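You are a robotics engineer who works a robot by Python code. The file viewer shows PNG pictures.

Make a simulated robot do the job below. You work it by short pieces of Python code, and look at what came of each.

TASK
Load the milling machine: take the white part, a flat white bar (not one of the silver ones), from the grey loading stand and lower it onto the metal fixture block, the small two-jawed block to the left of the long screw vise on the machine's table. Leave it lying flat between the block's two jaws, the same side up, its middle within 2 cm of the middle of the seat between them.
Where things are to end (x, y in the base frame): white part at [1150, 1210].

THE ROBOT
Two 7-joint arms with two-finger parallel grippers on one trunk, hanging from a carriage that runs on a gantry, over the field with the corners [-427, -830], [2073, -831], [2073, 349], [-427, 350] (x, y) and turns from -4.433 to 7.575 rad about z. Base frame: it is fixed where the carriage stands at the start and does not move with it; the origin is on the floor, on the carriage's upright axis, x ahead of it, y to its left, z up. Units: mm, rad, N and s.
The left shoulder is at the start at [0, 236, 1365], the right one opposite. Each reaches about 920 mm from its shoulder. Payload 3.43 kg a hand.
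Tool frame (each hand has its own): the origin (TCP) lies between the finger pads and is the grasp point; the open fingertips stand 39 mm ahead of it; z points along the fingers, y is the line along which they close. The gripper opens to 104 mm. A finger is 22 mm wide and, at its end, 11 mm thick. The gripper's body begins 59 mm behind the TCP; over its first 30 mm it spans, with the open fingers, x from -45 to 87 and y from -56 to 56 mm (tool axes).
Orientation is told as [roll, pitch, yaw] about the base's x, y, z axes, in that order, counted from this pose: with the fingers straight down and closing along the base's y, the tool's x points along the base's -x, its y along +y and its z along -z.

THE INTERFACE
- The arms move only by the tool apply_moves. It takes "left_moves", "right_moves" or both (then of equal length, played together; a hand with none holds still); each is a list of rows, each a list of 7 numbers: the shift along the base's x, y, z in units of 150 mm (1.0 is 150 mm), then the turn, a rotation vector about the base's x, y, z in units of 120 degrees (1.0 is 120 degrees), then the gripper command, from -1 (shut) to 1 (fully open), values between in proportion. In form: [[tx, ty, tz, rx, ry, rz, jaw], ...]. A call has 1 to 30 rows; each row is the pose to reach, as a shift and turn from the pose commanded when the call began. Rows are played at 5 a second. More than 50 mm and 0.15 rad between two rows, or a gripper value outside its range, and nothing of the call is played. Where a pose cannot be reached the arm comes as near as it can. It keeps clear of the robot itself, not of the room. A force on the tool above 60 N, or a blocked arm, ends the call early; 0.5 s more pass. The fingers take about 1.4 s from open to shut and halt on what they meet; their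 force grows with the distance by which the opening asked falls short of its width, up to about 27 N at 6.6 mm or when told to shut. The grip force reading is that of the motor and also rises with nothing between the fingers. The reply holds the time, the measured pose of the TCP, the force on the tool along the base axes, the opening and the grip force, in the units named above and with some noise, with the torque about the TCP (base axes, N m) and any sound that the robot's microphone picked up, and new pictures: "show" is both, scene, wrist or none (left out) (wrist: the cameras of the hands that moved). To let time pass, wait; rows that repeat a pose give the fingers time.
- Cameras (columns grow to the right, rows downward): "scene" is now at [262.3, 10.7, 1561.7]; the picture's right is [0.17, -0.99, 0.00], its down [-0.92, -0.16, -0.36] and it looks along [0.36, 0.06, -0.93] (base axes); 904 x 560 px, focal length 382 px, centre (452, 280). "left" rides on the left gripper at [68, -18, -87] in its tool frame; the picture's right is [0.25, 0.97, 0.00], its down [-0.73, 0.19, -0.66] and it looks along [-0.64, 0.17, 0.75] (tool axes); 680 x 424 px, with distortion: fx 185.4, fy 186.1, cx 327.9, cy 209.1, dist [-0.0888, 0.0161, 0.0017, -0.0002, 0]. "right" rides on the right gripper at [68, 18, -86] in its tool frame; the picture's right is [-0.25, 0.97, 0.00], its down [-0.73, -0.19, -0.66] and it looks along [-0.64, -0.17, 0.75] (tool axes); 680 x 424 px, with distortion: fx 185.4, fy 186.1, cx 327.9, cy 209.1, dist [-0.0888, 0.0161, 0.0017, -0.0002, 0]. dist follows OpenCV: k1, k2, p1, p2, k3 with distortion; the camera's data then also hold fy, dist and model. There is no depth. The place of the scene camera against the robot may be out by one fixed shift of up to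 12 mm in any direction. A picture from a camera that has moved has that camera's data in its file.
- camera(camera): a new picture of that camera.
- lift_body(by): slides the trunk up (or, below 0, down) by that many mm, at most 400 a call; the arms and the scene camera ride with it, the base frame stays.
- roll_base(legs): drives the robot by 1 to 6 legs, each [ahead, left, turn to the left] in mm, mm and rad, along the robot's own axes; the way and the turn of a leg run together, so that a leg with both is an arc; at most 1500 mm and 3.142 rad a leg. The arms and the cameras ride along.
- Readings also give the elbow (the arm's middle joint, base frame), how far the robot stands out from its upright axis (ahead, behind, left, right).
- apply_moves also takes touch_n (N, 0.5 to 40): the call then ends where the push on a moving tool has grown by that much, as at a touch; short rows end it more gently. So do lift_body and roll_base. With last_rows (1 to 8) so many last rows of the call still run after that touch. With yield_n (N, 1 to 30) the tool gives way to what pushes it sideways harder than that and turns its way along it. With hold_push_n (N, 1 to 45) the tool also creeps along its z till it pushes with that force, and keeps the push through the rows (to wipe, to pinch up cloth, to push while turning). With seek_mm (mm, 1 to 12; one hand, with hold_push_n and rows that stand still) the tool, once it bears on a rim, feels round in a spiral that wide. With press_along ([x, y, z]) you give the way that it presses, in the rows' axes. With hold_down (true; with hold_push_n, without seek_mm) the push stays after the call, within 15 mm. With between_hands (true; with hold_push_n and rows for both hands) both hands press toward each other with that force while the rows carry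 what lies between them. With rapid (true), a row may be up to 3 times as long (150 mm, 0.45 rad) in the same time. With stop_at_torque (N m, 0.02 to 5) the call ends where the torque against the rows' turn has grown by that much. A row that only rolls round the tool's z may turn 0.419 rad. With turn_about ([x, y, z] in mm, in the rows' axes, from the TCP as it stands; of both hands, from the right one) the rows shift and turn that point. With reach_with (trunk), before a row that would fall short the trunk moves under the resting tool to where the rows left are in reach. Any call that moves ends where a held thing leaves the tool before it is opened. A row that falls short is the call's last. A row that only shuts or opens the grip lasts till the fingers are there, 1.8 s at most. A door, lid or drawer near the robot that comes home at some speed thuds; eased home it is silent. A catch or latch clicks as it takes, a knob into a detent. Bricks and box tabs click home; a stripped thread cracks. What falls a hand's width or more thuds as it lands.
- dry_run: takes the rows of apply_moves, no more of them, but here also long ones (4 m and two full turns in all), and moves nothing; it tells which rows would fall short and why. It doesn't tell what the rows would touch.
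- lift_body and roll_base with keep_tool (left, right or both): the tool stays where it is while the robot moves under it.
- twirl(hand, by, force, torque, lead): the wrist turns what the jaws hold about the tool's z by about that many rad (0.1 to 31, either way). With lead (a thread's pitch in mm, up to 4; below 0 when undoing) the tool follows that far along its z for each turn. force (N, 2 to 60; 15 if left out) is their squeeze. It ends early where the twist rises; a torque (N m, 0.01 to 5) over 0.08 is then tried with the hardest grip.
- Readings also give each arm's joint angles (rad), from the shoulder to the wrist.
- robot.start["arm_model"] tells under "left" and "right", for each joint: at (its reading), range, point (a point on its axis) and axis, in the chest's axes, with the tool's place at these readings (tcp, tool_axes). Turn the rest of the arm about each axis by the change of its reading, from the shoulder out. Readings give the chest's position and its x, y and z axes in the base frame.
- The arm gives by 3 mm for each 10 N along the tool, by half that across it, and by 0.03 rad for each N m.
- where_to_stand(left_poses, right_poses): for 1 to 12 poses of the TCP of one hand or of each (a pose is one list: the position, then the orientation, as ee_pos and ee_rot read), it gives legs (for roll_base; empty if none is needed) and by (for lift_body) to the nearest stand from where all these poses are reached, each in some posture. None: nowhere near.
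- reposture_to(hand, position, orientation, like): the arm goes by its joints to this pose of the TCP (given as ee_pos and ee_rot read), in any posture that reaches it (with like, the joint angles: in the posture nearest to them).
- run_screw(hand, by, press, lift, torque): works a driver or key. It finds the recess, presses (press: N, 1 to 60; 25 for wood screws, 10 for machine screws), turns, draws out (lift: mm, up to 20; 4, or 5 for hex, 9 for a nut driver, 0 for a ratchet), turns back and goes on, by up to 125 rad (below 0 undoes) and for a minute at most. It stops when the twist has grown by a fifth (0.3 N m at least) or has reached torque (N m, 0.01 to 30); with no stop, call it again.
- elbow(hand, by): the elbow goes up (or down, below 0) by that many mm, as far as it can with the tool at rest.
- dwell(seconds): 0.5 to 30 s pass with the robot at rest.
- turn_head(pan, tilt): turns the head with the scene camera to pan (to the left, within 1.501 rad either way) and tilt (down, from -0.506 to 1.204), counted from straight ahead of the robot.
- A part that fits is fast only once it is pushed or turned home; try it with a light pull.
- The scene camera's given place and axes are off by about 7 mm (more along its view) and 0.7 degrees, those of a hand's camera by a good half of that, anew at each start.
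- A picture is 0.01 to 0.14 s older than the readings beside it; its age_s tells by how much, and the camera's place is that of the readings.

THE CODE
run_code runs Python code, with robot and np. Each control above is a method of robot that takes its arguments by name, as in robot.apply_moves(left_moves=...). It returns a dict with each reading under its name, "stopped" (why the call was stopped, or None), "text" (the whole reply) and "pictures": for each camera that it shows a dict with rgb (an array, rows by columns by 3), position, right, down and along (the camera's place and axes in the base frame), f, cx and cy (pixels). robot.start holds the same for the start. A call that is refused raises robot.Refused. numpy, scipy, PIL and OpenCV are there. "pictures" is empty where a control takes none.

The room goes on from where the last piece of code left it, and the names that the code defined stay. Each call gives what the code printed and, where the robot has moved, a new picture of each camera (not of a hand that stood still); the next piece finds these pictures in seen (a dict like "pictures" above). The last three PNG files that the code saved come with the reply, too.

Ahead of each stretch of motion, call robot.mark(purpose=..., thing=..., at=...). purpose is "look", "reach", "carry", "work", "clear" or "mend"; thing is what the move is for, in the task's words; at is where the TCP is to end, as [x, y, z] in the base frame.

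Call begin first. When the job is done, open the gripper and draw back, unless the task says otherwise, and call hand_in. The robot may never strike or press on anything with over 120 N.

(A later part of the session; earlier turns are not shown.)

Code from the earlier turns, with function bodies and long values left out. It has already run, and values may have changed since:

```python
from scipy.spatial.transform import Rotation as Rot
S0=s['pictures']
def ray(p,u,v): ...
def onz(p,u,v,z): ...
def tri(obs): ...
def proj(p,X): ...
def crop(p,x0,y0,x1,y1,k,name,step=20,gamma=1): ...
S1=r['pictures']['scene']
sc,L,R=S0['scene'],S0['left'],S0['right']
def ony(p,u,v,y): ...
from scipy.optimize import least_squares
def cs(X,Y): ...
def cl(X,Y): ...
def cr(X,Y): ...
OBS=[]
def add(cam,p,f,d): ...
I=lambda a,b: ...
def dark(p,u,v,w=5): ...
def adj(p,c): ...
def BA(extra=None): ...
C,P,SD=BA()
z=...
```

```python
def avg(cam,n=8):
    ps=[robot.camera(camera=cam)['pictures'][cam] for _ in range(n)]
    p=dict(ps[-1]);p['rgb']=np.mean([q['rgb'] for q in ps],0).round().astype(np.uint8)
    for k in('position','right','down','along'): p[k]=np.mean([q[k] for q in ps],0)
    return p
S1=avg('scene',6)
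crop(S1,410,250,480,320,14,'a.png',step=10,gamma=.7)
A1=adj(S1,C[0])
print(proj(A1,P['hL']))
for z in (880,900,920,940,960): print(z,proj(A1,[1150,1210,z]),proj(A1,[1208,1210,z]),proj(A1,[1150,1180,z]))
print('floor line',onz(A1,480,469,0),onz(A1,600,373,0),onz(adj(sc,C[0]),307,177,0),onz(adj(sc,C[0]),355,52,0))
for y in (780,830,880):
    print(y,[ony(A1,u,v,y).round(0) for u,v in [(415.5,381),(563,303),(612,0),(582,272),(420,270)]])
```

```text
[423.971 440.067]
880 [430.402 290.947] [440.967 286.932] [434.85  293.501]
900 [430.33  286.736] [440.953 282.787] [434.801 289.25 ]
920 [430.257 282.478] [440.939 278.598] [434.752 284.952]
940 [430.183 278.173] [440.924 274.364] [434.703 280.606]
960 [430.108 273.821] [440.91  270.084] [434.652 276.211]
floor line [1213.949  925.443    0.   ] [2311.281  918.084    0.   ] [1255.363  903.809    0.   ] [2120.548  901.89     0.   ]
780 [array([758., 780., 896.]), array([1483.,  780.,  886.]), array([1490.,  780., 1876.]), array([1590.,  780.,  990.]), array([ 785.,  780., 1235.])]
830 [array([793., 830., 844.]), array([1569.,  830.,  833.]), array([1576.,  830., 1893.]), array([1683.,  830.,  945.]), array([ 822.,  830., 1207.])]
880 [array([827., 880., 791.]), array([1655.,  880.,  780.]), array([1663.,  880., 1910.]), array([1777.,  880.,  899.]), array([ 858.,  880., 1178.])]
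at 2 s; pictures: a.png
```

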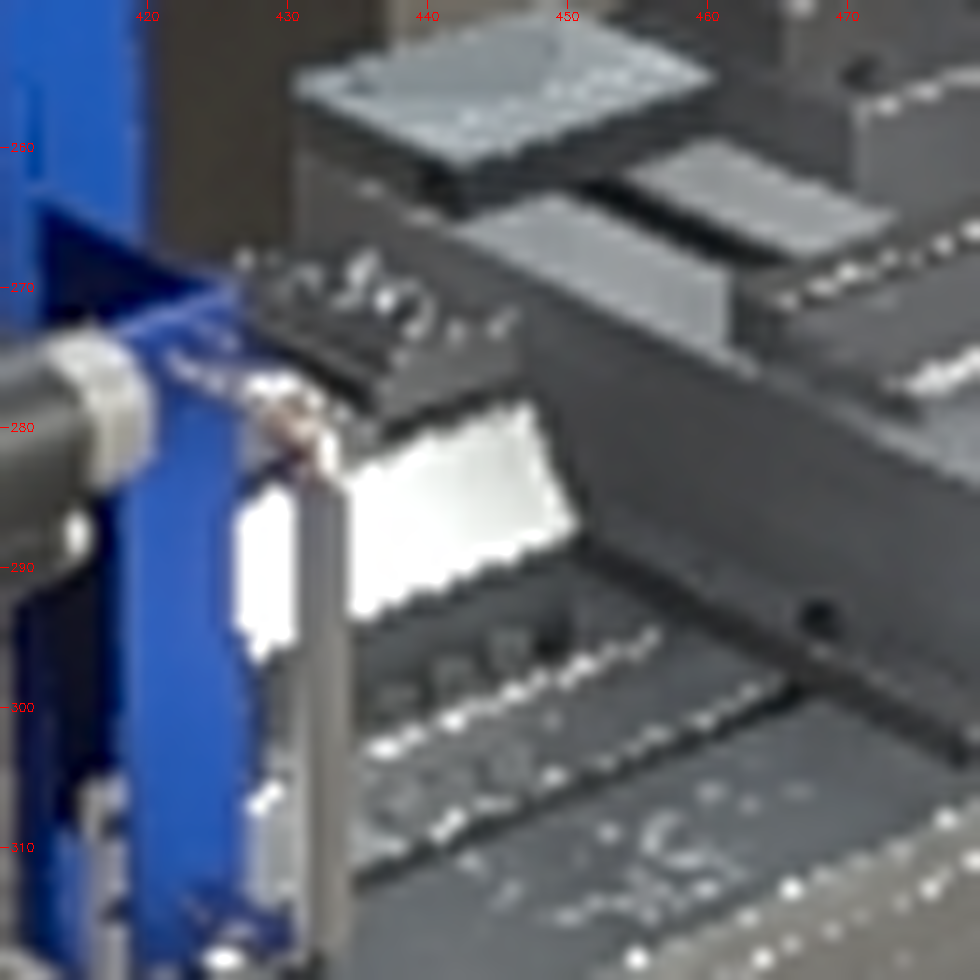

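```python
AM=robot.start['arm_model']['left']
def fk(q):
    Rm=np.eye(3);t=np.zeros(3);pts=[]
    for i in range(7):
        a=np.array(AM['axis'][i]);p=np.array(AM['point'][i]);pts.append(Rm@p+t)
        Ri=Rot.from_rotvec(a/np.linalg.norm(a)*(q[i]-AM['at'][i])).as_matrix()
        t=Rm@(p-Ri@p)+t;Rm=Rm@Ri
    return Rm@np.array(AM['tcp'])+t,Rm,np.array(pts)
lo,hi=np.array(AM['range']).T
def ik(base,zc,pos,yaw,q0):
    Rb=Rot.from_euler('z',base[2]).as_matrix();o=np.array([base[0],base[1],zc])
    pl=Rb.T@(np.array(pos)-o);Rl=Rot.from_euler('z',yaw-base[2]).as_matrix()
    def f(q):
        p,Rm,_=fk(q);return np.r_[p-pl,300*Rot.from_matrix(Rl.T@Rm).as_rotvec(),.3*(q-q0)]
    so=least_squares(f,np.clip(q0,lo+1e-3,hi-1e-3),bounds=(lo,hi))
    return so.x,np.linalg.norm(so.fun[:6]),(fk(so.x)[2]@Rb.T+o).round(0)
q0=np.array(AM['at'])
for base in ([700,-200,.45],[650,-220,.4],[750,-190,.5]):
  for zc in (1365,1265):
    for yaw in (np.pi/2,-np.pi/2):
      for z in (865,1000):
        q,e,pts=ik(base,zc,[477,217,z],yaw,q0);print(base,zc,round(yaw,1),z,q.round(2),round(e,1),pts[3])
for h in (.3,.45):
  for zc in (1365,1315,1265):
    for z in (960,1060):
        q,e,pts=ik([1280,345,h],zc,[1150,1210,z],np.pi/2,q0);print(h,zc,z,q.round(2),round(e,1),pts[1],pts[3])
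```

```text
[700, -200, 0.45] 1365 1.6 865 [ 1.65 -0.93  0.63  1.9   2.5   1.97  1.97] 0.0 [ 669. -109. 1102.]
[700, -200, 0.45] 1365 1.6 1000 [ 1.65 -0.93  0.74  2.16  2.09  2.59  1.55] 0.0 [ 660.  -95. 1103.]
[700, -200, 0.45] 1365 -1.6 865 [ 1.65 -1.08  0.87  1.76  2.54  1.89 -1.14] 0.0 [ 668. -107. 1122.]
[700, -200, 0.45] 1365 -1.6 1000 [ 1.65 -1.15  1.02  2.02  2.22  2.41 -1.45] 0.0 [ 665. -102. 1134.]
[700, -200, 0.45] 1265 1.6 865 [ 1.65 -0.93  0.69  2.12  2.24  2.39  1.7 ] 0.0 [ 665. -102. 1003.]
[700, -200, 0.45] 1265 1.6 1000 [ 1.65 -1.15  1.14  2.13  1.85  2.86  1.31] 21.9 [ 655.  -85. 1037.]
[700, -200, 0.45] 1265 -1.6 865 [ 1.65 -1.15  0.98  1.96  2.34  2.25 -1.34] 0.0 [ 667. -107. 1034.]
[700, -200, 0.45] 1265 -1.6 1000 [ 1.65 -1.15  1.14  2.13  1.84  2.86 -1.83] 21.8 [ 655.  -85. 1037.]
[650, -220, 0.4] 1365 1.6 865 [ 1.52 -0.93  0.62  1.92  2.5   1.96  2.14] 0.0 [ 608. -137. 1103.]
[650, -220, 0.4] 1365 1.6 1000 [ 1.52 -0.92  0.7   2.19  2.07  2.6   1.72] 0.0 [ 602. -122. 1101.]
[650, -220, 0.4] 1365 -1.6 865 [ 1.52 -1.08  0.85  1.78  2.54  1.89 -0.96] 0.0 [ 607. -136. 1122.]
[650, -220, 0.4] 1365 -1.6 1000 [ 1.52 -1.15  1.    2.04  2.22  2.41 -1.27] 0.0 [ 605. -130. 1134.]
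[650, -220, 0.4] 1265 1.6 865 [ 1.52 -0.93  0.66  2.15  2.23  2.4   1.88] 0.0 [ 605. -130. 1002.]
[650, -220, 0.4] 1265 1.6 1000 [ 1.52 -1.15  1.11  2.15  1.85  2.86  1.49] 22.3 [ 598. -112. 1036.]
[650, -220, 0.4] 1265 -1.6 865 [ 1.52 -1.15  0.96  1.98  2.33  2.25 -1.16] 0.0 [ 607. -135. 1033.]
[650, -220, 0.4] 1265 -1.6 1000 [ 1.52 -1.15  1.11  2.15  1.84  2.86 -1.65] 22.3 [ 598. -112. 1036.]
[750, -190, 0.5] 1365 1.6 865 [ 1.75 -0.88  0.66  1.84  2.48  1.99  1.81] 0.0 [ 713.  -78. 1095.]
[750, -190, 0.5] 1365 1.6 1000 [ 1.75 -0.9   0.81  2.07  2.07  2.61  1.4 ] 0.0 [ 702.  -65. 1100.]
[750, -190, 0.5] 1365 -1.6 865 [ 1.74 -1.03  0.91  1.69  2.52  1.91 -1.29] 0.0 [ 712.  -77. 1117.]
[750, -190, 0.5] 1365 -1.6 1000 [ 1.74 -1.15  1.13  1.9   2.23  2.4  -1.58] 0.0 [ 708.  -72. 1137.]
[750, -190, 0.5] 1265 1.6 865 [ 1.75 -0.89  0.74  2.04  2.22  2.42  1.54] 0.0 [708. -72. 998.]
[750, -190, 0.5] 1265 1.6 1000 [ 1.75 -1.15  1.26  1.99  1.85  2.86  1.17] 18.5 [ 695.  -55. 1043.]
[750, -190, 0.5] 1265 -1.6 865 [ 1.74 -1.15  1.09  1.85  2.34  2.24 -1.47] 0.0 [ 712.  -77. 1036.]
[750, -190, 0.5] 1265 -1.6 1000 [ 1.74 -1.15  1.26  1.99  1.84  2.86 -1.97] 18.4 [ 695.  -55. 1043.]
0.3 1365 960 [1.36 0.74 0.25 0.65 2.48 2.   2.38] 0.0 [1210.  570. 1365.] [1186.  833. 1188.]
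0.3 1365 1060 [1.36 0.74 0.38 0.74 2.27 2.35 2.18] 0.0 [1210.  570. 1365.] [1185.  839. 1207.]
0.3 1315 960 [1.36 0.72 0.33 0.7  2.38 2.18 2.28] 0.0 [1210.  570. 1315.] [1185.  834. 1145.]
0.3 1315 1060 [1.36 0.78 0.41 0.75 2.14 2.52 2.05] 0.0 [1210.  570. 1315.] [1184.  847. 1174.]
0.3 1265 960 [1.36 0.74 0.38 0.74 2.27 2.35 2.18] 0.0 [1210.  570. 1265.] [1185.  839. 1107.]
0.3 1265 1060 [1.36 0.84 0.44 0.74 1.99 2.71 1.89] 0.0 [1210.  570. 1265.] [1183.  855. 1147.]
0.45 1365 960 [1.16 0.82 0.19 0.59 2.51 1.95 2.46] 0.0 [1177.  557. 1365.] [1166.  833. 1201.]
0.45 1365 1060 [1.16 0.81 0.32 0.69 2.3  2.3  2.26] 0.0 [1177.  557. 1365.] [1166.  836. 1218.]
0.45 1315 960 [1.16 0.8  0.27 0.65 2.41 2.13 2.37] 0.0 [1177.  557. 1315.] [1166.  832. 1156.]
0.45 1315 1060 [1.16 0.85 0.36 0.71 2.19 2.46 2.15] 0.0 [1177.  557. 1315.] [1165.  843. 1185.]
0.45 1265 960 [1.16 0.81 0.32 0.69 2.3  2.3  2.26] 0.0 [1177.  557. 1265.] [1166.  836. 1118.]
0.45 1265 1060 [1.16 0.91 0.37 0.7  2.05 2.63 2.01] 0.0 [1177.  557. 1265.] [1165.  851. 1157.]
at 2 s; pictures: none, as the robot has not moved
```

```python
def leg(cur,goal):
    th=goal[2]-cur[2];c,s_=np.cos(cur[2]),np.sin(cur[2])
    d=np.array([[c,s_],[-s_,c]])@(np.array(goal[:2])-cur[:2])
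    V=np.eye(2) if abs(th)<1e-6 else np.array([[np.sin(th),-(1-np.cos(th))],[1-np.cos(th),np.sin(th)]])/th
    a=np.linalg.solve(V,d);return [float(a[0]),float(a[1]),float(th)]
robot.mark(purpose='look',thing='metal fixture block',at=[361,405,1038])
r=robot.turn_head(pan=1.48,tilt=0.65)
r=robot.roll_base(legs=[leg(np.array(r['robot x, y, heading']),[680,-200,.42])],keep_tool='left')
print(r['stopped'],r['text'])
```

```text
None time_s: 17.6
left_ee_pos: [357.0, 404.7, 1040.7]
left_ee_rot: [0.0, -0.003, 0.009]
left_contact_force: [-0.3, 0.1, 0.4]
left_ft_torque: [0.0, 0.02, -0.01]
left_width: 104.0
left_finger_force: 0.1
left_joint angles: [1.681, -0.412, 1.312, 1.051, 2.117, 2.552, 0.021]
left_elbow: [542.3, 92.3, 1150.3]
right_ee_pos: [979.6, -50.6, 1103.1]
right_ee_rot: [-0.001, -0.002, 0.426]
right_contact_force: [-0.6, 0.7, -0.2]
right_ft_torque: [-0.03, 0.0, -0.01]
right_width: 104.0
right_finger_force: 0.0
right_joint angles: [-0.642, -0.611, 1.571, 1.098, 1.854, 2.854, 2.496]
right_elbow: [811.9, -358.3, 1173.7]
trunk travel left (down, up): [-381.0, 259.0]
robot x, y, heading: [684.9, -194.6, 0.425]
stands out: [392.0, 163.0, 747.0, 377.0]
chest position: [683.5, -196.1, 1368.6]
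chest axes: [[0.9106, 0.4132, 0.0004], [-0.4132, 0.9106, -0.0001], [-0.0004, -0.0001, 1.0]]
head pan, tilt: [1.482, 0.648]
at 18 s; pictures: scene, right, left
```

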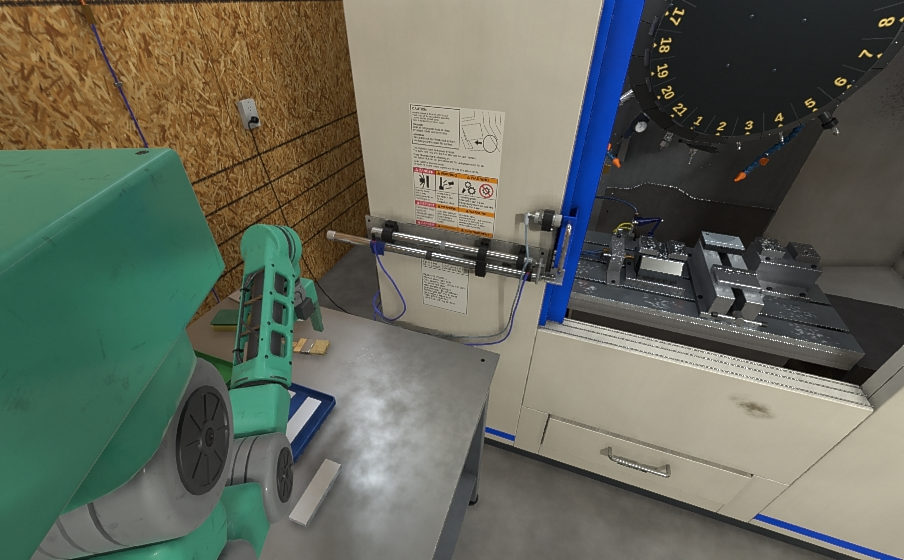

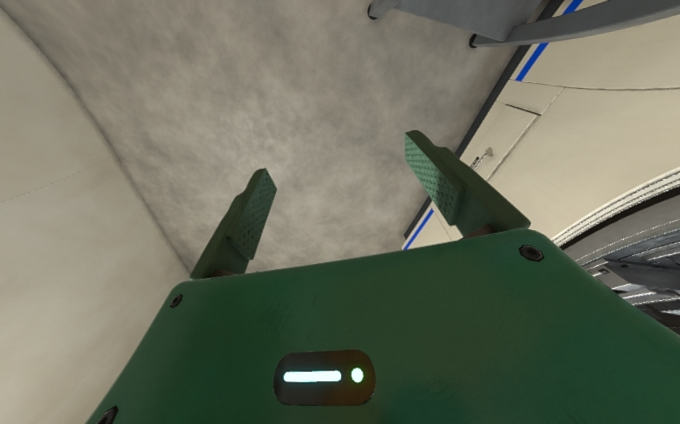

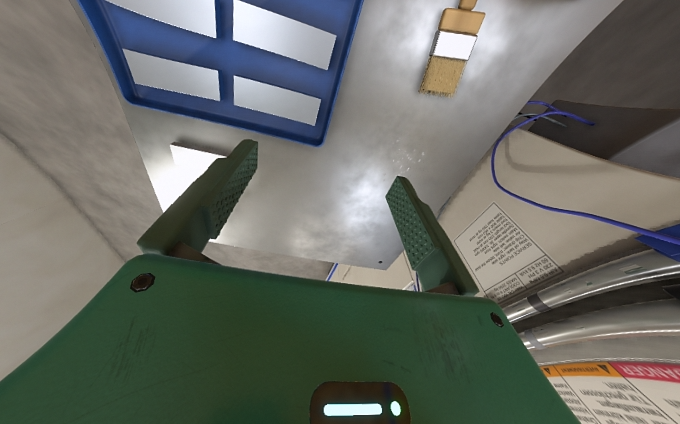

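```python
S2=avg('scene',8)
crop(S2,620,220,710,300,12,'a.png',step=10,gamma=.8)
crop(S2,275,445,365,535,11,'b.png',step=10)
crop(S2,520,100,904,440,3,'c.png')
print({k:v for k,v in S2.items() if k!='rgb'})
```

```text
{'position': array([ 832. ,  -16.1, 1611.6]), 'right': array([0.944, 0.33 , 0.   ]), 'down': array([ 0.199, -0.57 , -0.797]), 'along': array([-0.263,  0.753, -0.603]), 'f': 381.7, 'cx': 452.0, 'cy': 280.0, 'age_s': 0.103}
at 18 s; pictures: a.png, b.png, c.png
```

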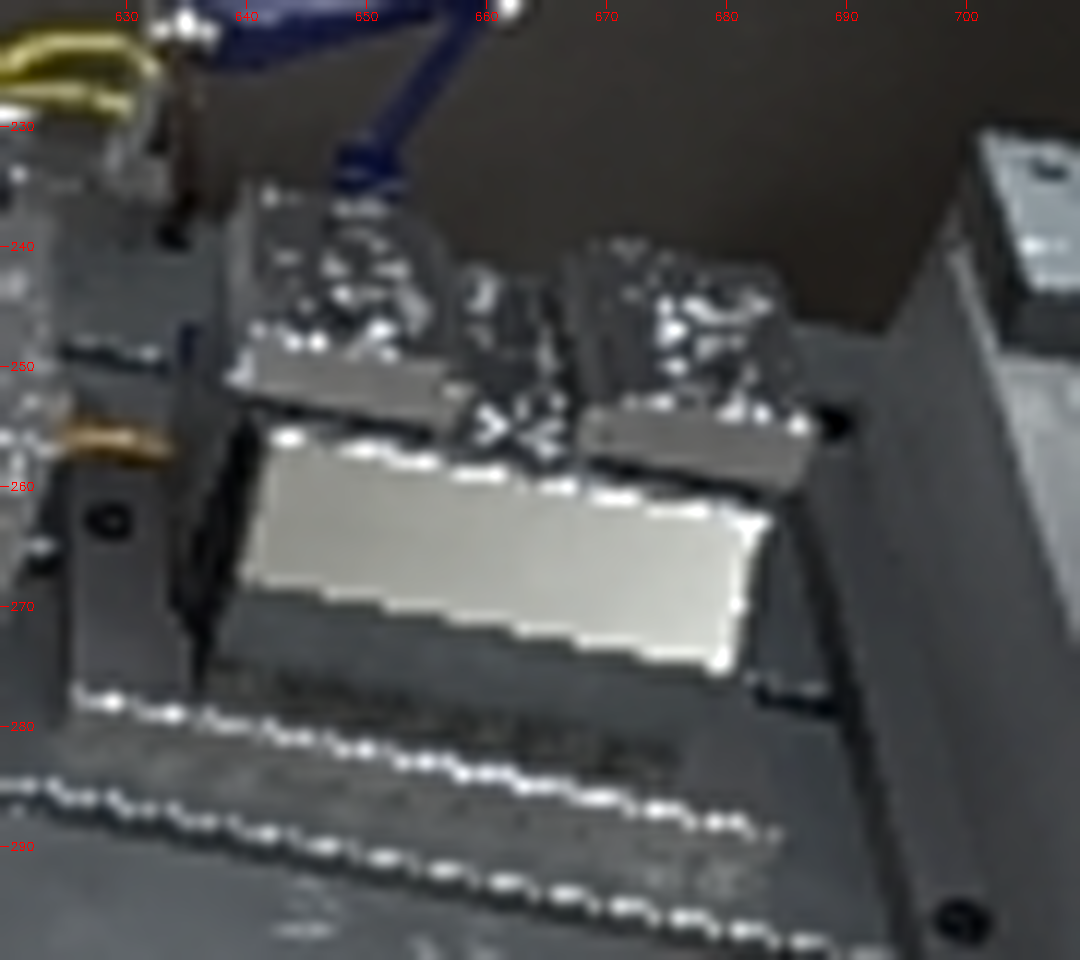

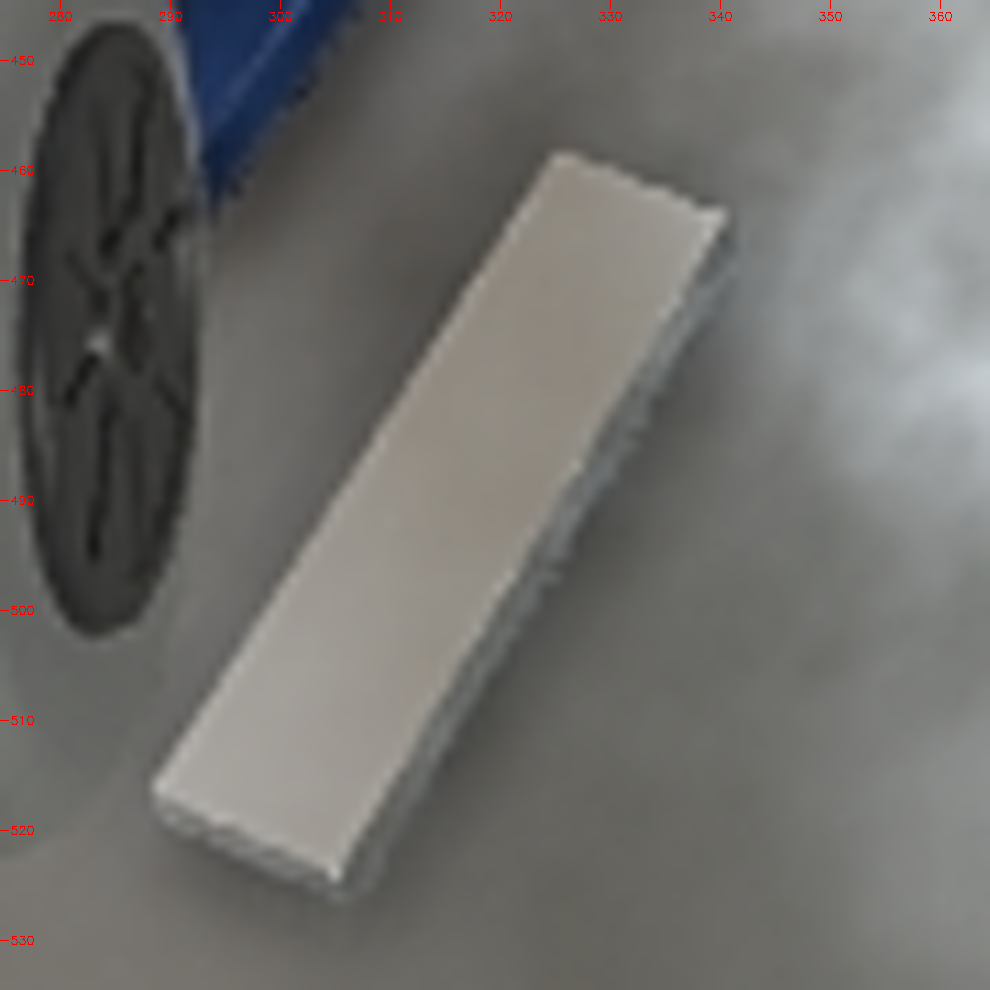

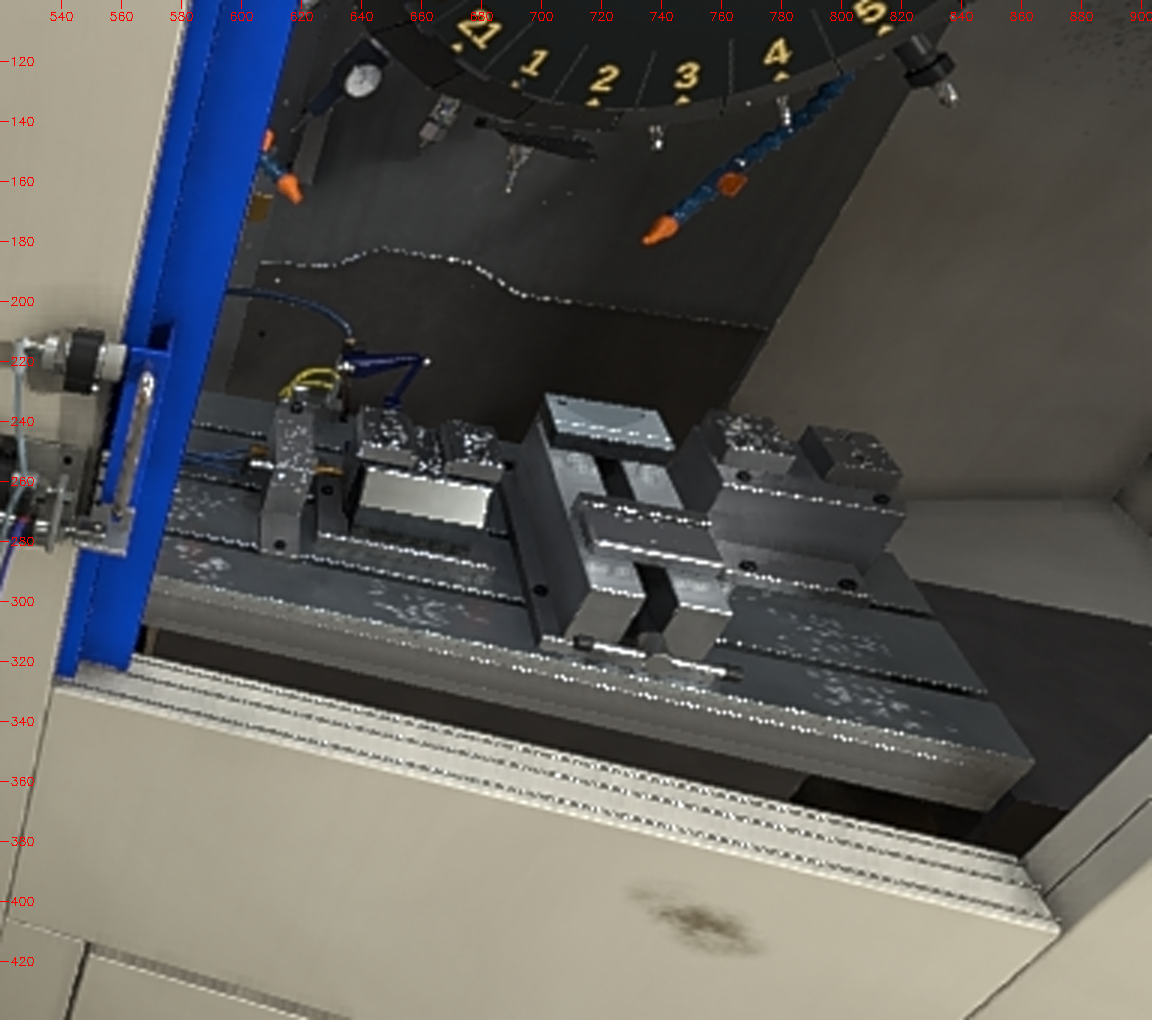

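```python
def c2b(X,Y): return (275+X/11-.5,445+Y/11-.5)
def c2a(X,Y): return (620+X/12-.5,220+Y/12-.5)
def c1a(X,Y): return (410+X/14-.5,250+Y/14-.5)
add(0,S2,c2b,dict(wnl=(558,148),wfl=(729,210),wfr=(338,882),wnr=(150,792)))
add(0,sc,I,dict(wfl=(341.3,280.2)))
add(1,L,I,dict(wnr=(169.7,144)))
add(0,S2,I,dict(hL=dark(S2,484,360,4),sillR=(873,409.3)))
add(0,S1,I,dict(hL=dark(S1,422,436,4),sillR=(563.5,303.3)))
add(0,S2,c2a,dict(chTR=(772,513),chBR=(730,676),chBL=(238,580),vh=(962,921)))
add(0,S1,c1a,dict(chTR=(530,400),chBR=(580,528),chBL=(250,662),vh=(820,617)))
ex=lambda P:[(P[n][2]-P['wnl'][2])/.3 for n in('wfl','wfr','wnr')]
C,P,SD=BA(ex);print(C)
for n in P:
    if n[0] not in 'BCD': print(n,P[n].round(1),SD[n].round(1))
for c,p,n,uv in OBS:
    e=proj(adj(p,C[c]),P[n])-uv
    if np.abs(e).max()>.7: print(c,n,e)
A2=adj(S2,C[0]);A1=adj(S1,C[0])
for y in (1165,1175):
  print([ony(A2,*c2a(*xy),y).round(0) for xy in [(250,335),(243,390),(440,362),(468,388),(458,428),(580,420),(578,452),(600,400),(815,428),(800,492)]])
for z in (935,945):
  print([onz(A2,*c2a(*xy),z).round(0) for xy in [(250,335),(255,185),(440,362),(425,208),(605,400),(580,238),(815,428),(775,265)]])
print('nozzle',tri([(A2,735,180),(A1,428.5,215)]))
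print('n3',tri([(A2,747.5,133),(A1,447,172)]))
print('tool',tri([(A2,836,133),(A1,470,165)]))
crop(S1,400,100,520,240,8,'a.png',step=10,gamma=.8)
```

```text
cost 19.357866049572625 161
[[  5.65    2.226 -20.048   0.001   0.004  -0.013]
 [  2.946  -2.551  -1.213   0.003   0.003  -0.002]
 [ -2.343   3.351  -2.805  -0.004  -0.002   0.006]]
Afl [372.1 391.1 837.3] [1. 1. 3.]
Afr [372.2 271.4 837.3] [1.  0.7 3. ]
Anl [334.5 391.2 837.3] [1. 1. 3.]
Anr [334.1 271.2 837.2] [1.  0.7 3. ]
chBL [1088.4 1137.   910.7] [3.7 4.4 4.9]
chBR [1208.3 1129.9  915.6] [4.1 4.6 5.1]
chTR [1208.7 1154.5  950.8] [4.2 4.6 4.9]
hL [697.2 662.1 819.9] [1.3 1.5 3.3]
hR [697.8 122.7 819.9] [1.7 1.3 3.3]
sillR [1667.8  871.1  790.7] [5.8 5.1 6.9]
vh [1270.3 1089.6  880.9] [4.2 4.5 5.4]
wfl [498.8 277.3 832.3] [0.9 0.8 3. ]
wfr [500.4 156.1 832.3] [1.2 0.9 3. ]
wnl [461.1 276.5 832.3] [0.9 0.7 3. ]
wnr [462.1 156.8 832.4] [1.  0.8 3. ]
0 sillR [-0.228 -0.711]
[array([1075., 1165.,  970.]), array([1078., 1165.,  953.]), array([1122., 1165.,  972.]), array([1131., 1165.,  966.]), array([1132., 1165.,  953.]), array([1159., 1165.,  962.]), array([1162., 1165.,  953.]), array([1162., 1165.,  969.]), array([1213., 1165.,  972.]), array([1216., 1165.,  953.])]
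[array([1077., 1175.,  965.]), array([1080., 1175.,  948.]), array([1124., 1175.,  967.]), array([1133., 1175.,  960.]), array([1135., 1175.,  948.]), array([1162., 1175.,  957.]), array([1165., 1175.,  947.]), array([1165., 1175.,  964.]), array([1216., 1175.,  967.]), array([1219., 1175.,  947.])]
[array([1088., 1229.,  935.]), array([1092., 1321.,  935.]), array([1138., 1233.,  935.]), array([1140., 1325.,  935.]), array([1180., 1228.,  935.]), array([1182., 1322.,  935.]), array([1234., 1233.,  935.]), array([1234., 1326.,  935.])]
[array([1084., 1211.,  945.]), array([1089., 1301.,  945.]), array([1134., 1215.,  945.]), array([1135., 1305.,  945.]), array([1175., 1210.,  945.]), array([1177., 1302.,  945.]), array([1228., 1215.,  945.]), array([1229., 1306.,  945.])]
nozzle (array([1332.9, 1436.3, 1134.4]), [1.2, 1.2])
n3 (array([1222.5, 1174.2, 1361.8]), [18.1, 18.1])
tool (array([1457. , 1294.6, 1352.6]), [15.5, 15.5])
at 18 s; pictures: a.png
```

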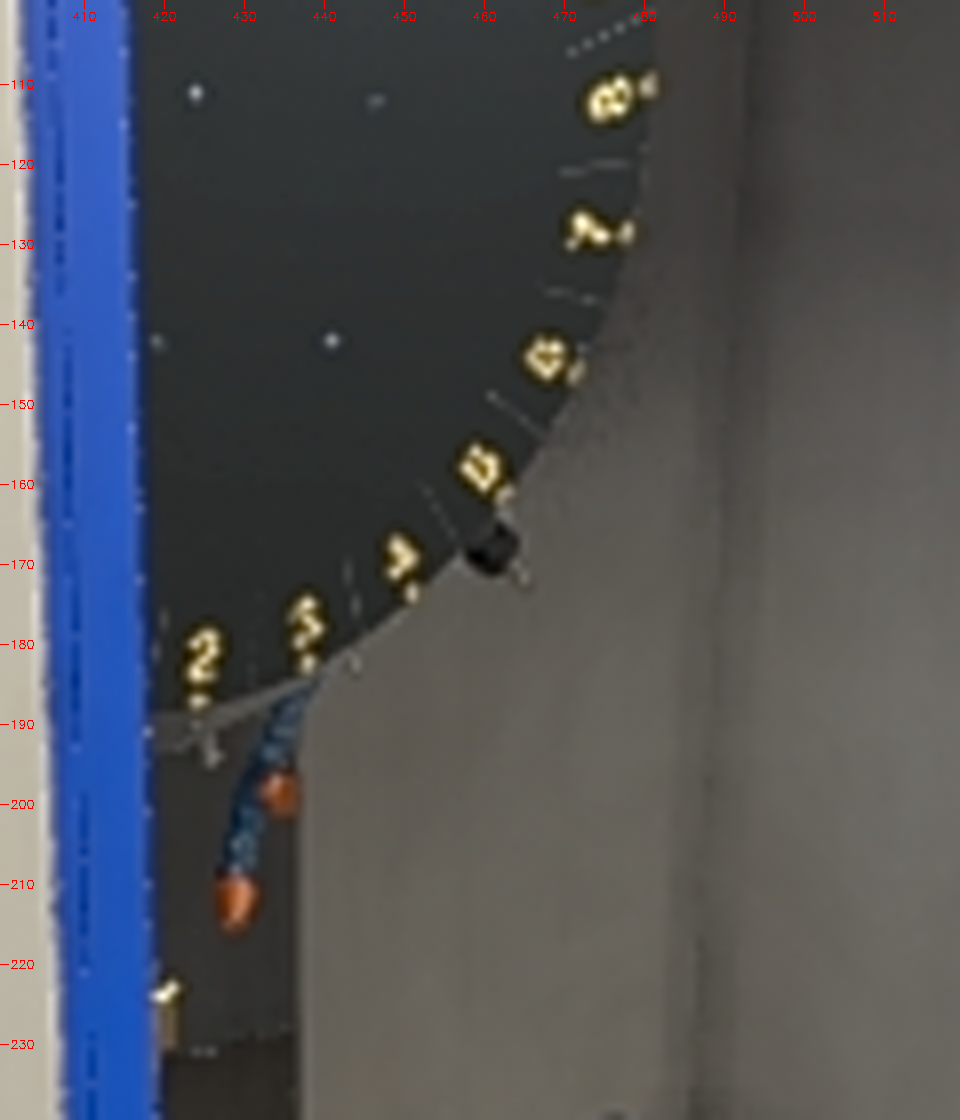

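```python
def c1(X,Y): return (400+X/8-.5,100+Y/8-.5)
def c2(X,Y): return (520+X/3-.5,100+Y/3-.5)
for n,a,b in [('2',(199,700),(594,103)),('3',(308,663),(683,100)),('4',(412,592),(782,78)),('5',(504,493),(885,32)),('tool2',(213,763),(657,148)),('tool3',(357,668),(788,127)),('tool4',(525,583),(953,102))]:
    print(n,tri([(A1,*c1(*a)),(A2,*c2(*b))]))
for y in (1200,1250,1300,1350,1400):
    print(y,[ony(A2,*c2(*b),y).round(0) for b in [(515,85),(510,100),(560,112),(640,118),(590,157),(480,122),(508,192),(425,147),(305,125),(295,197)]])
crop(S2,590,60,850,200,5,'a.png',gamma=.55)
crop(S2,215,205,365,400,6,'b.png',gamma=.8)
q=np.array(r['left_joint angles']);Rb=np.array(r['chest axes']).T;o=np.array(r['chest position'])
t,_,pts=fk(q);pts=pts@Rb.T+o;print(Rb@t+o,pts)
print([proj(A2,p) for p in pts[3:]],proj(A2,r['left_ee_pos']))
W=pts[5]
for dz in (40,60,80,100): print(dz,proj(A2,W+[0,0,dz]))
```

```text
2 (array([1183.6, 1268.7, 1312.3]), [0.8, 0.8])
3 (array([1252.6, 1268.3, 1322.3]), [0.4, 0.4])
4 (array([1316.8, 1262.6, 1350.5]), [1.2, 1.2])
5 (array([1367.1, 1249.6, 1396.3]), [1.3, 1.3])
tool2 (array([1289.8, 1396.2, 1243.4]), [0.1, 0.1])
tool3 (array([1388.9, 1390.6, 1280.9]), [2.7, 2.7])
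tool4 (array([1495.7, 1368.2, 1321.1]), [1.2, 1.2])
1200 [array([1099., 1200., 1336.]), array([1099., 1200., 1323.]), array([1142., 1200., 1317.]), array([1205., 1200., 1319.]), array([1180., 1200., 1282.]), array([1082., 1200., 1302.]), array([1126., 1200., 1242.]), array([1044., 1200., 1274.]), array([ 934., 1200., 1282.]), array([ 943., 1200., 1212.])]
1250 [array([1109., 1250., 1325.]), array([1110., 1250., 1311.]), array([1154., 1250., 1305.]), array([1220., 1250., 1307.]), array([1194., 1250., 1268.]), array([1091., 1250., 1289.]), array([1138., 1250., 1226.]), array([1052., 1250., 1260.]), array([ 937., 1250., 1268.]), array([ 947., 1250., 1195.])]
1300 [array([1120., 1300., 1313.]), array([1120., 1300., 1299.]), array([1167., 1300., 1293.]), array([1235., 1300., 1295.]), array([1208., 1300., 1254.]), array([1101., 1300., 1276.]), array([1149., 1300., 1211.]), array([1060., 1300., 1246.]), array([ 941., 1300., 1254.]), array([ 951., 1300., 1178.])]
1350 [array([1130., 1350., 1302.]), array([1130., 1350., 1287.]), array([1179., 1350., 1280.]), array([1249., 1350., 1282.]), array([1221., 1350., 1240.]), array([1111., 1350., 1263.]), array([1161., 1350., 1195.]), array([1068., 1350., 1232.]), array([ 945., 1350., 1240.]), array([ 955., 1350., 1162.])]
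1400 [array([1140., 1400., 1290.]), array([1141., 1400., 1275.]), array([1191., 1400., 1268.]), array([1264., 1400., 1270.]), array([1235., 1400., 1226.]), array([1121., 1400., 1250.]), array([1172., 1400., 1180.]), array([1076., 1400., 1217.]), array([ 948., 1400., 1227.]), array([ 959., 1400., 1145.])]
[ 357.153  404.196 1039.695] [[ 585.985   18.7   1471.376]
 [ 586.026   18.711 1368.576]
 [ 619.16   -36.969 1220.391]
 [ 542.618   91.991 1149.298]
 [ 478.296  200.182 1159.143]
 [ 356.767  404.544 1254.194]
 [ 356.874  404.448 1184.194]]
[array([243.522, 484.936]), array([261.746, 392.82 ]), array([272.532, 248.913]), array([282.577, 280.464])] [299.983 334.668]
40 [266.216 229.076]
60 [262.879 218.598]
80 [259.415 207.717]
100 [255.815 196.41 ]
at 18 s; pictures: a.png, b.png
```

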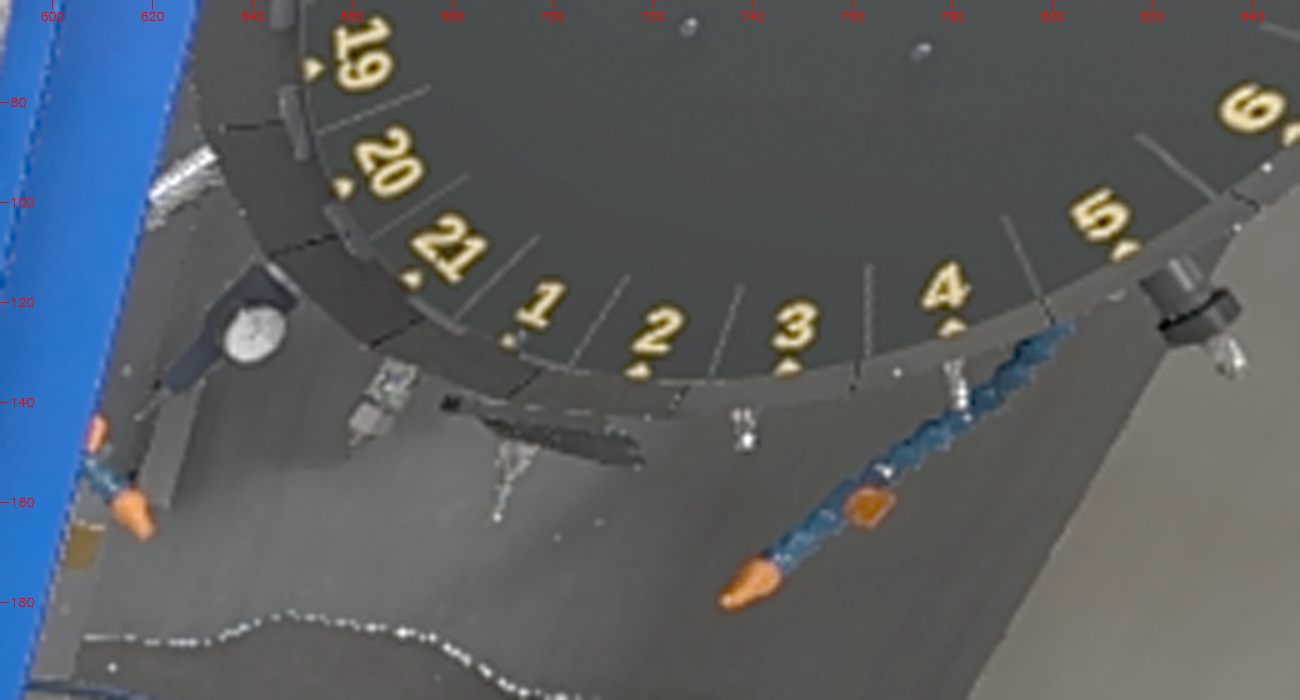

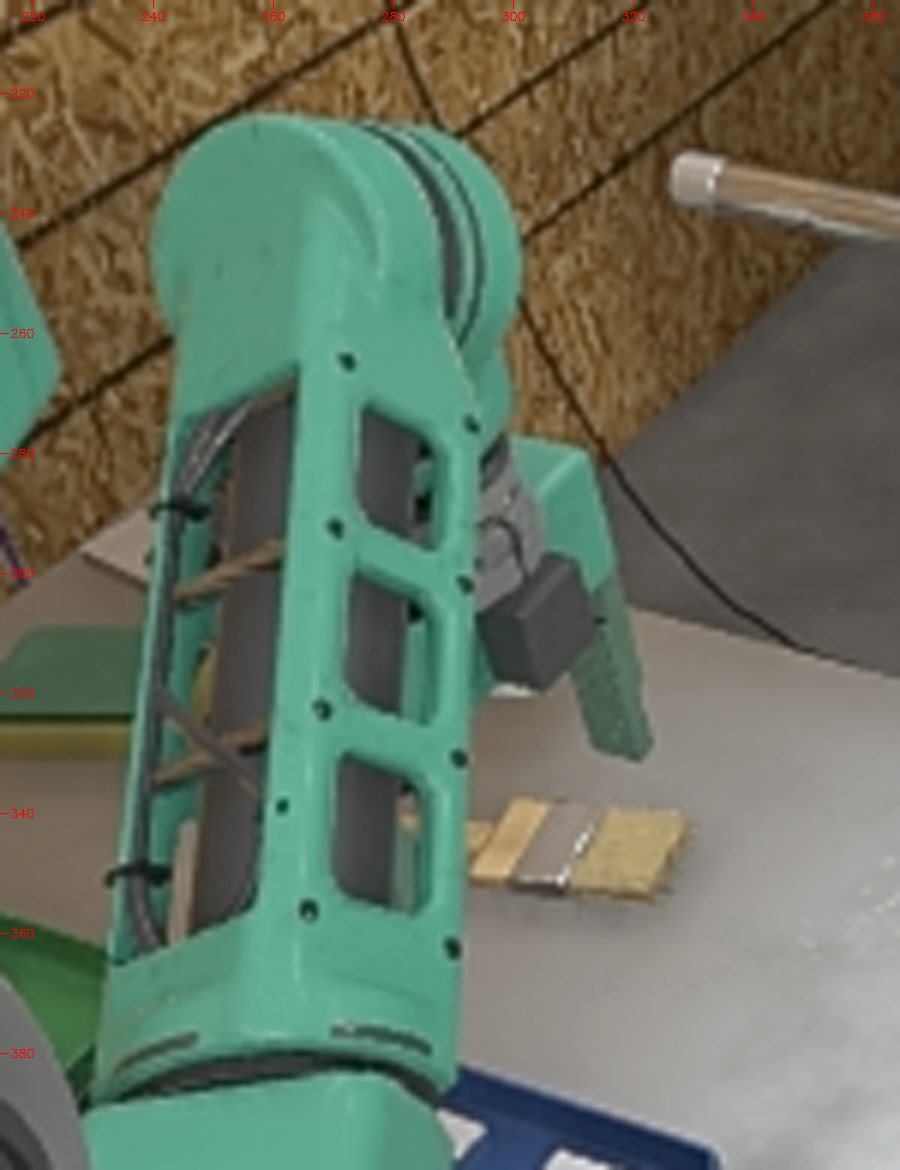

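```python
L1=avg('left',6);L1r=robot.camera(camera='left')
def short(r):
    print('stopped',r['stopped']);print({k:r[k] for k in r if k.startswith('left') or k in('time_s','robot x, y, heading','chest position') or 'sound' in k})
def jaw(w): return float(np.clip(w/52-1,-1,1))
def rows_to(r,pos,rot,w0,w1,n=None,via=None):
    p0=np.array(r['left_ee_pos']);d=np.array(pos,float)-p0
    rv=np.zeros(3) if rot is None else (Rot.from_euler('xyz',rot)*Rot.from_euler('xyz',r['left_ee_rot']).inv()).as_rotvec()
    n=n or int(max(3,np.ceil(1.55*max(np.linalg.norm(d)/45,np.linalg.norm(rv)/.14))))
    out=[]
    for i in range(1,n+1):
        t=i/n;u=t*t*(3-2*t)
        p=u*d if via is None else 2*u*(1-u)*(np.array(via)-p0)+u*u*d
        out.append([*map(float,p/150),*map(float,u*rv/(2*np.pi/3)),jaw(w0+(w1-w0)*min(1,1.4*t))])
    return out
rows=rows_to(r,[480.5,216.5,935],[0,0,np.pi/2+.01],104,62,via=[470,235,1020])
d=robot.dry_run(left_moves=rows);print(d['text'])
print(list(L1r.keys()))
```

```text
every row is in reach
['stopped', 'text', 'taken', 'pictures']
at 18 s; pictures: scene
```

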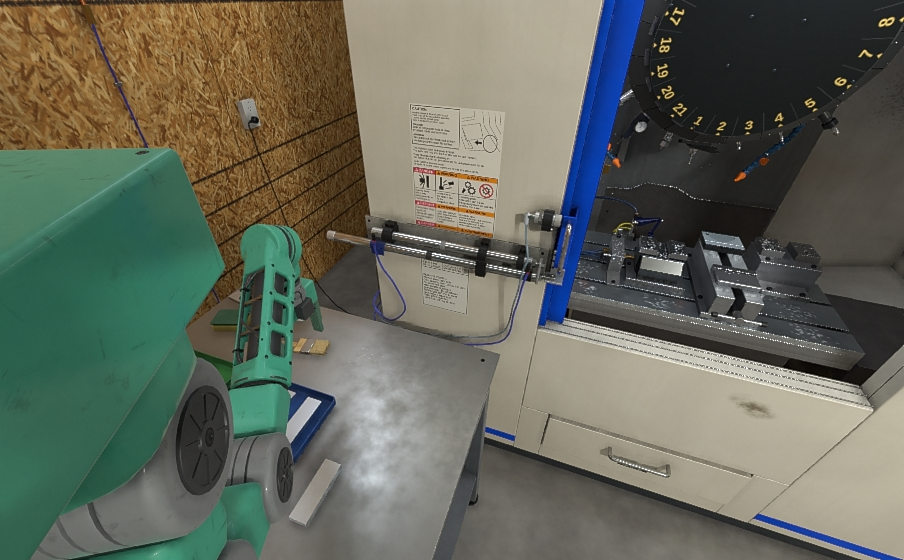

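```python
r1=r
robot.mark(purpose='reach',thing='white part',at=[480.5,216.5,866])
r=r2=robot.apply_moves(left_moves=rows);short(r)
L2=avg('left',6)
crop(L1,200,100,460,260,5,'a.png',step=10,gamma=.7)
crop(L2,200,20,460,240,5,'b.png',step=10,gamma=.8)
```

```text
stopped None
{'time_s': 21.6, 'left_ee_pos': [481.3, 216.3, 935.7], 'left_ee_rot': [0.003, -0.002, 1.585], 'left_contact_force': [0.5, -0.2, -1.2], 'left_ft_torque': [-0.02, -0.01, 0.0], 'left_width': 62.2, 'left_finger_force': 0.0, 'left_joint angles': [1.632, -0.911, 0.534, 2.162, 2.344, 2.232, 1.871], 'left_elbow': [656.8, -116.8, 1103.3], "left joints allow a turn about the tool's z of": [4.887, -1.222], 'robot x, y, heading': [684.9, -194.7, 0.425], 'chest position': [683.1, -196.1, 1368.6]}
at 22 s; pictures: scene, left, a.png, b.png
```

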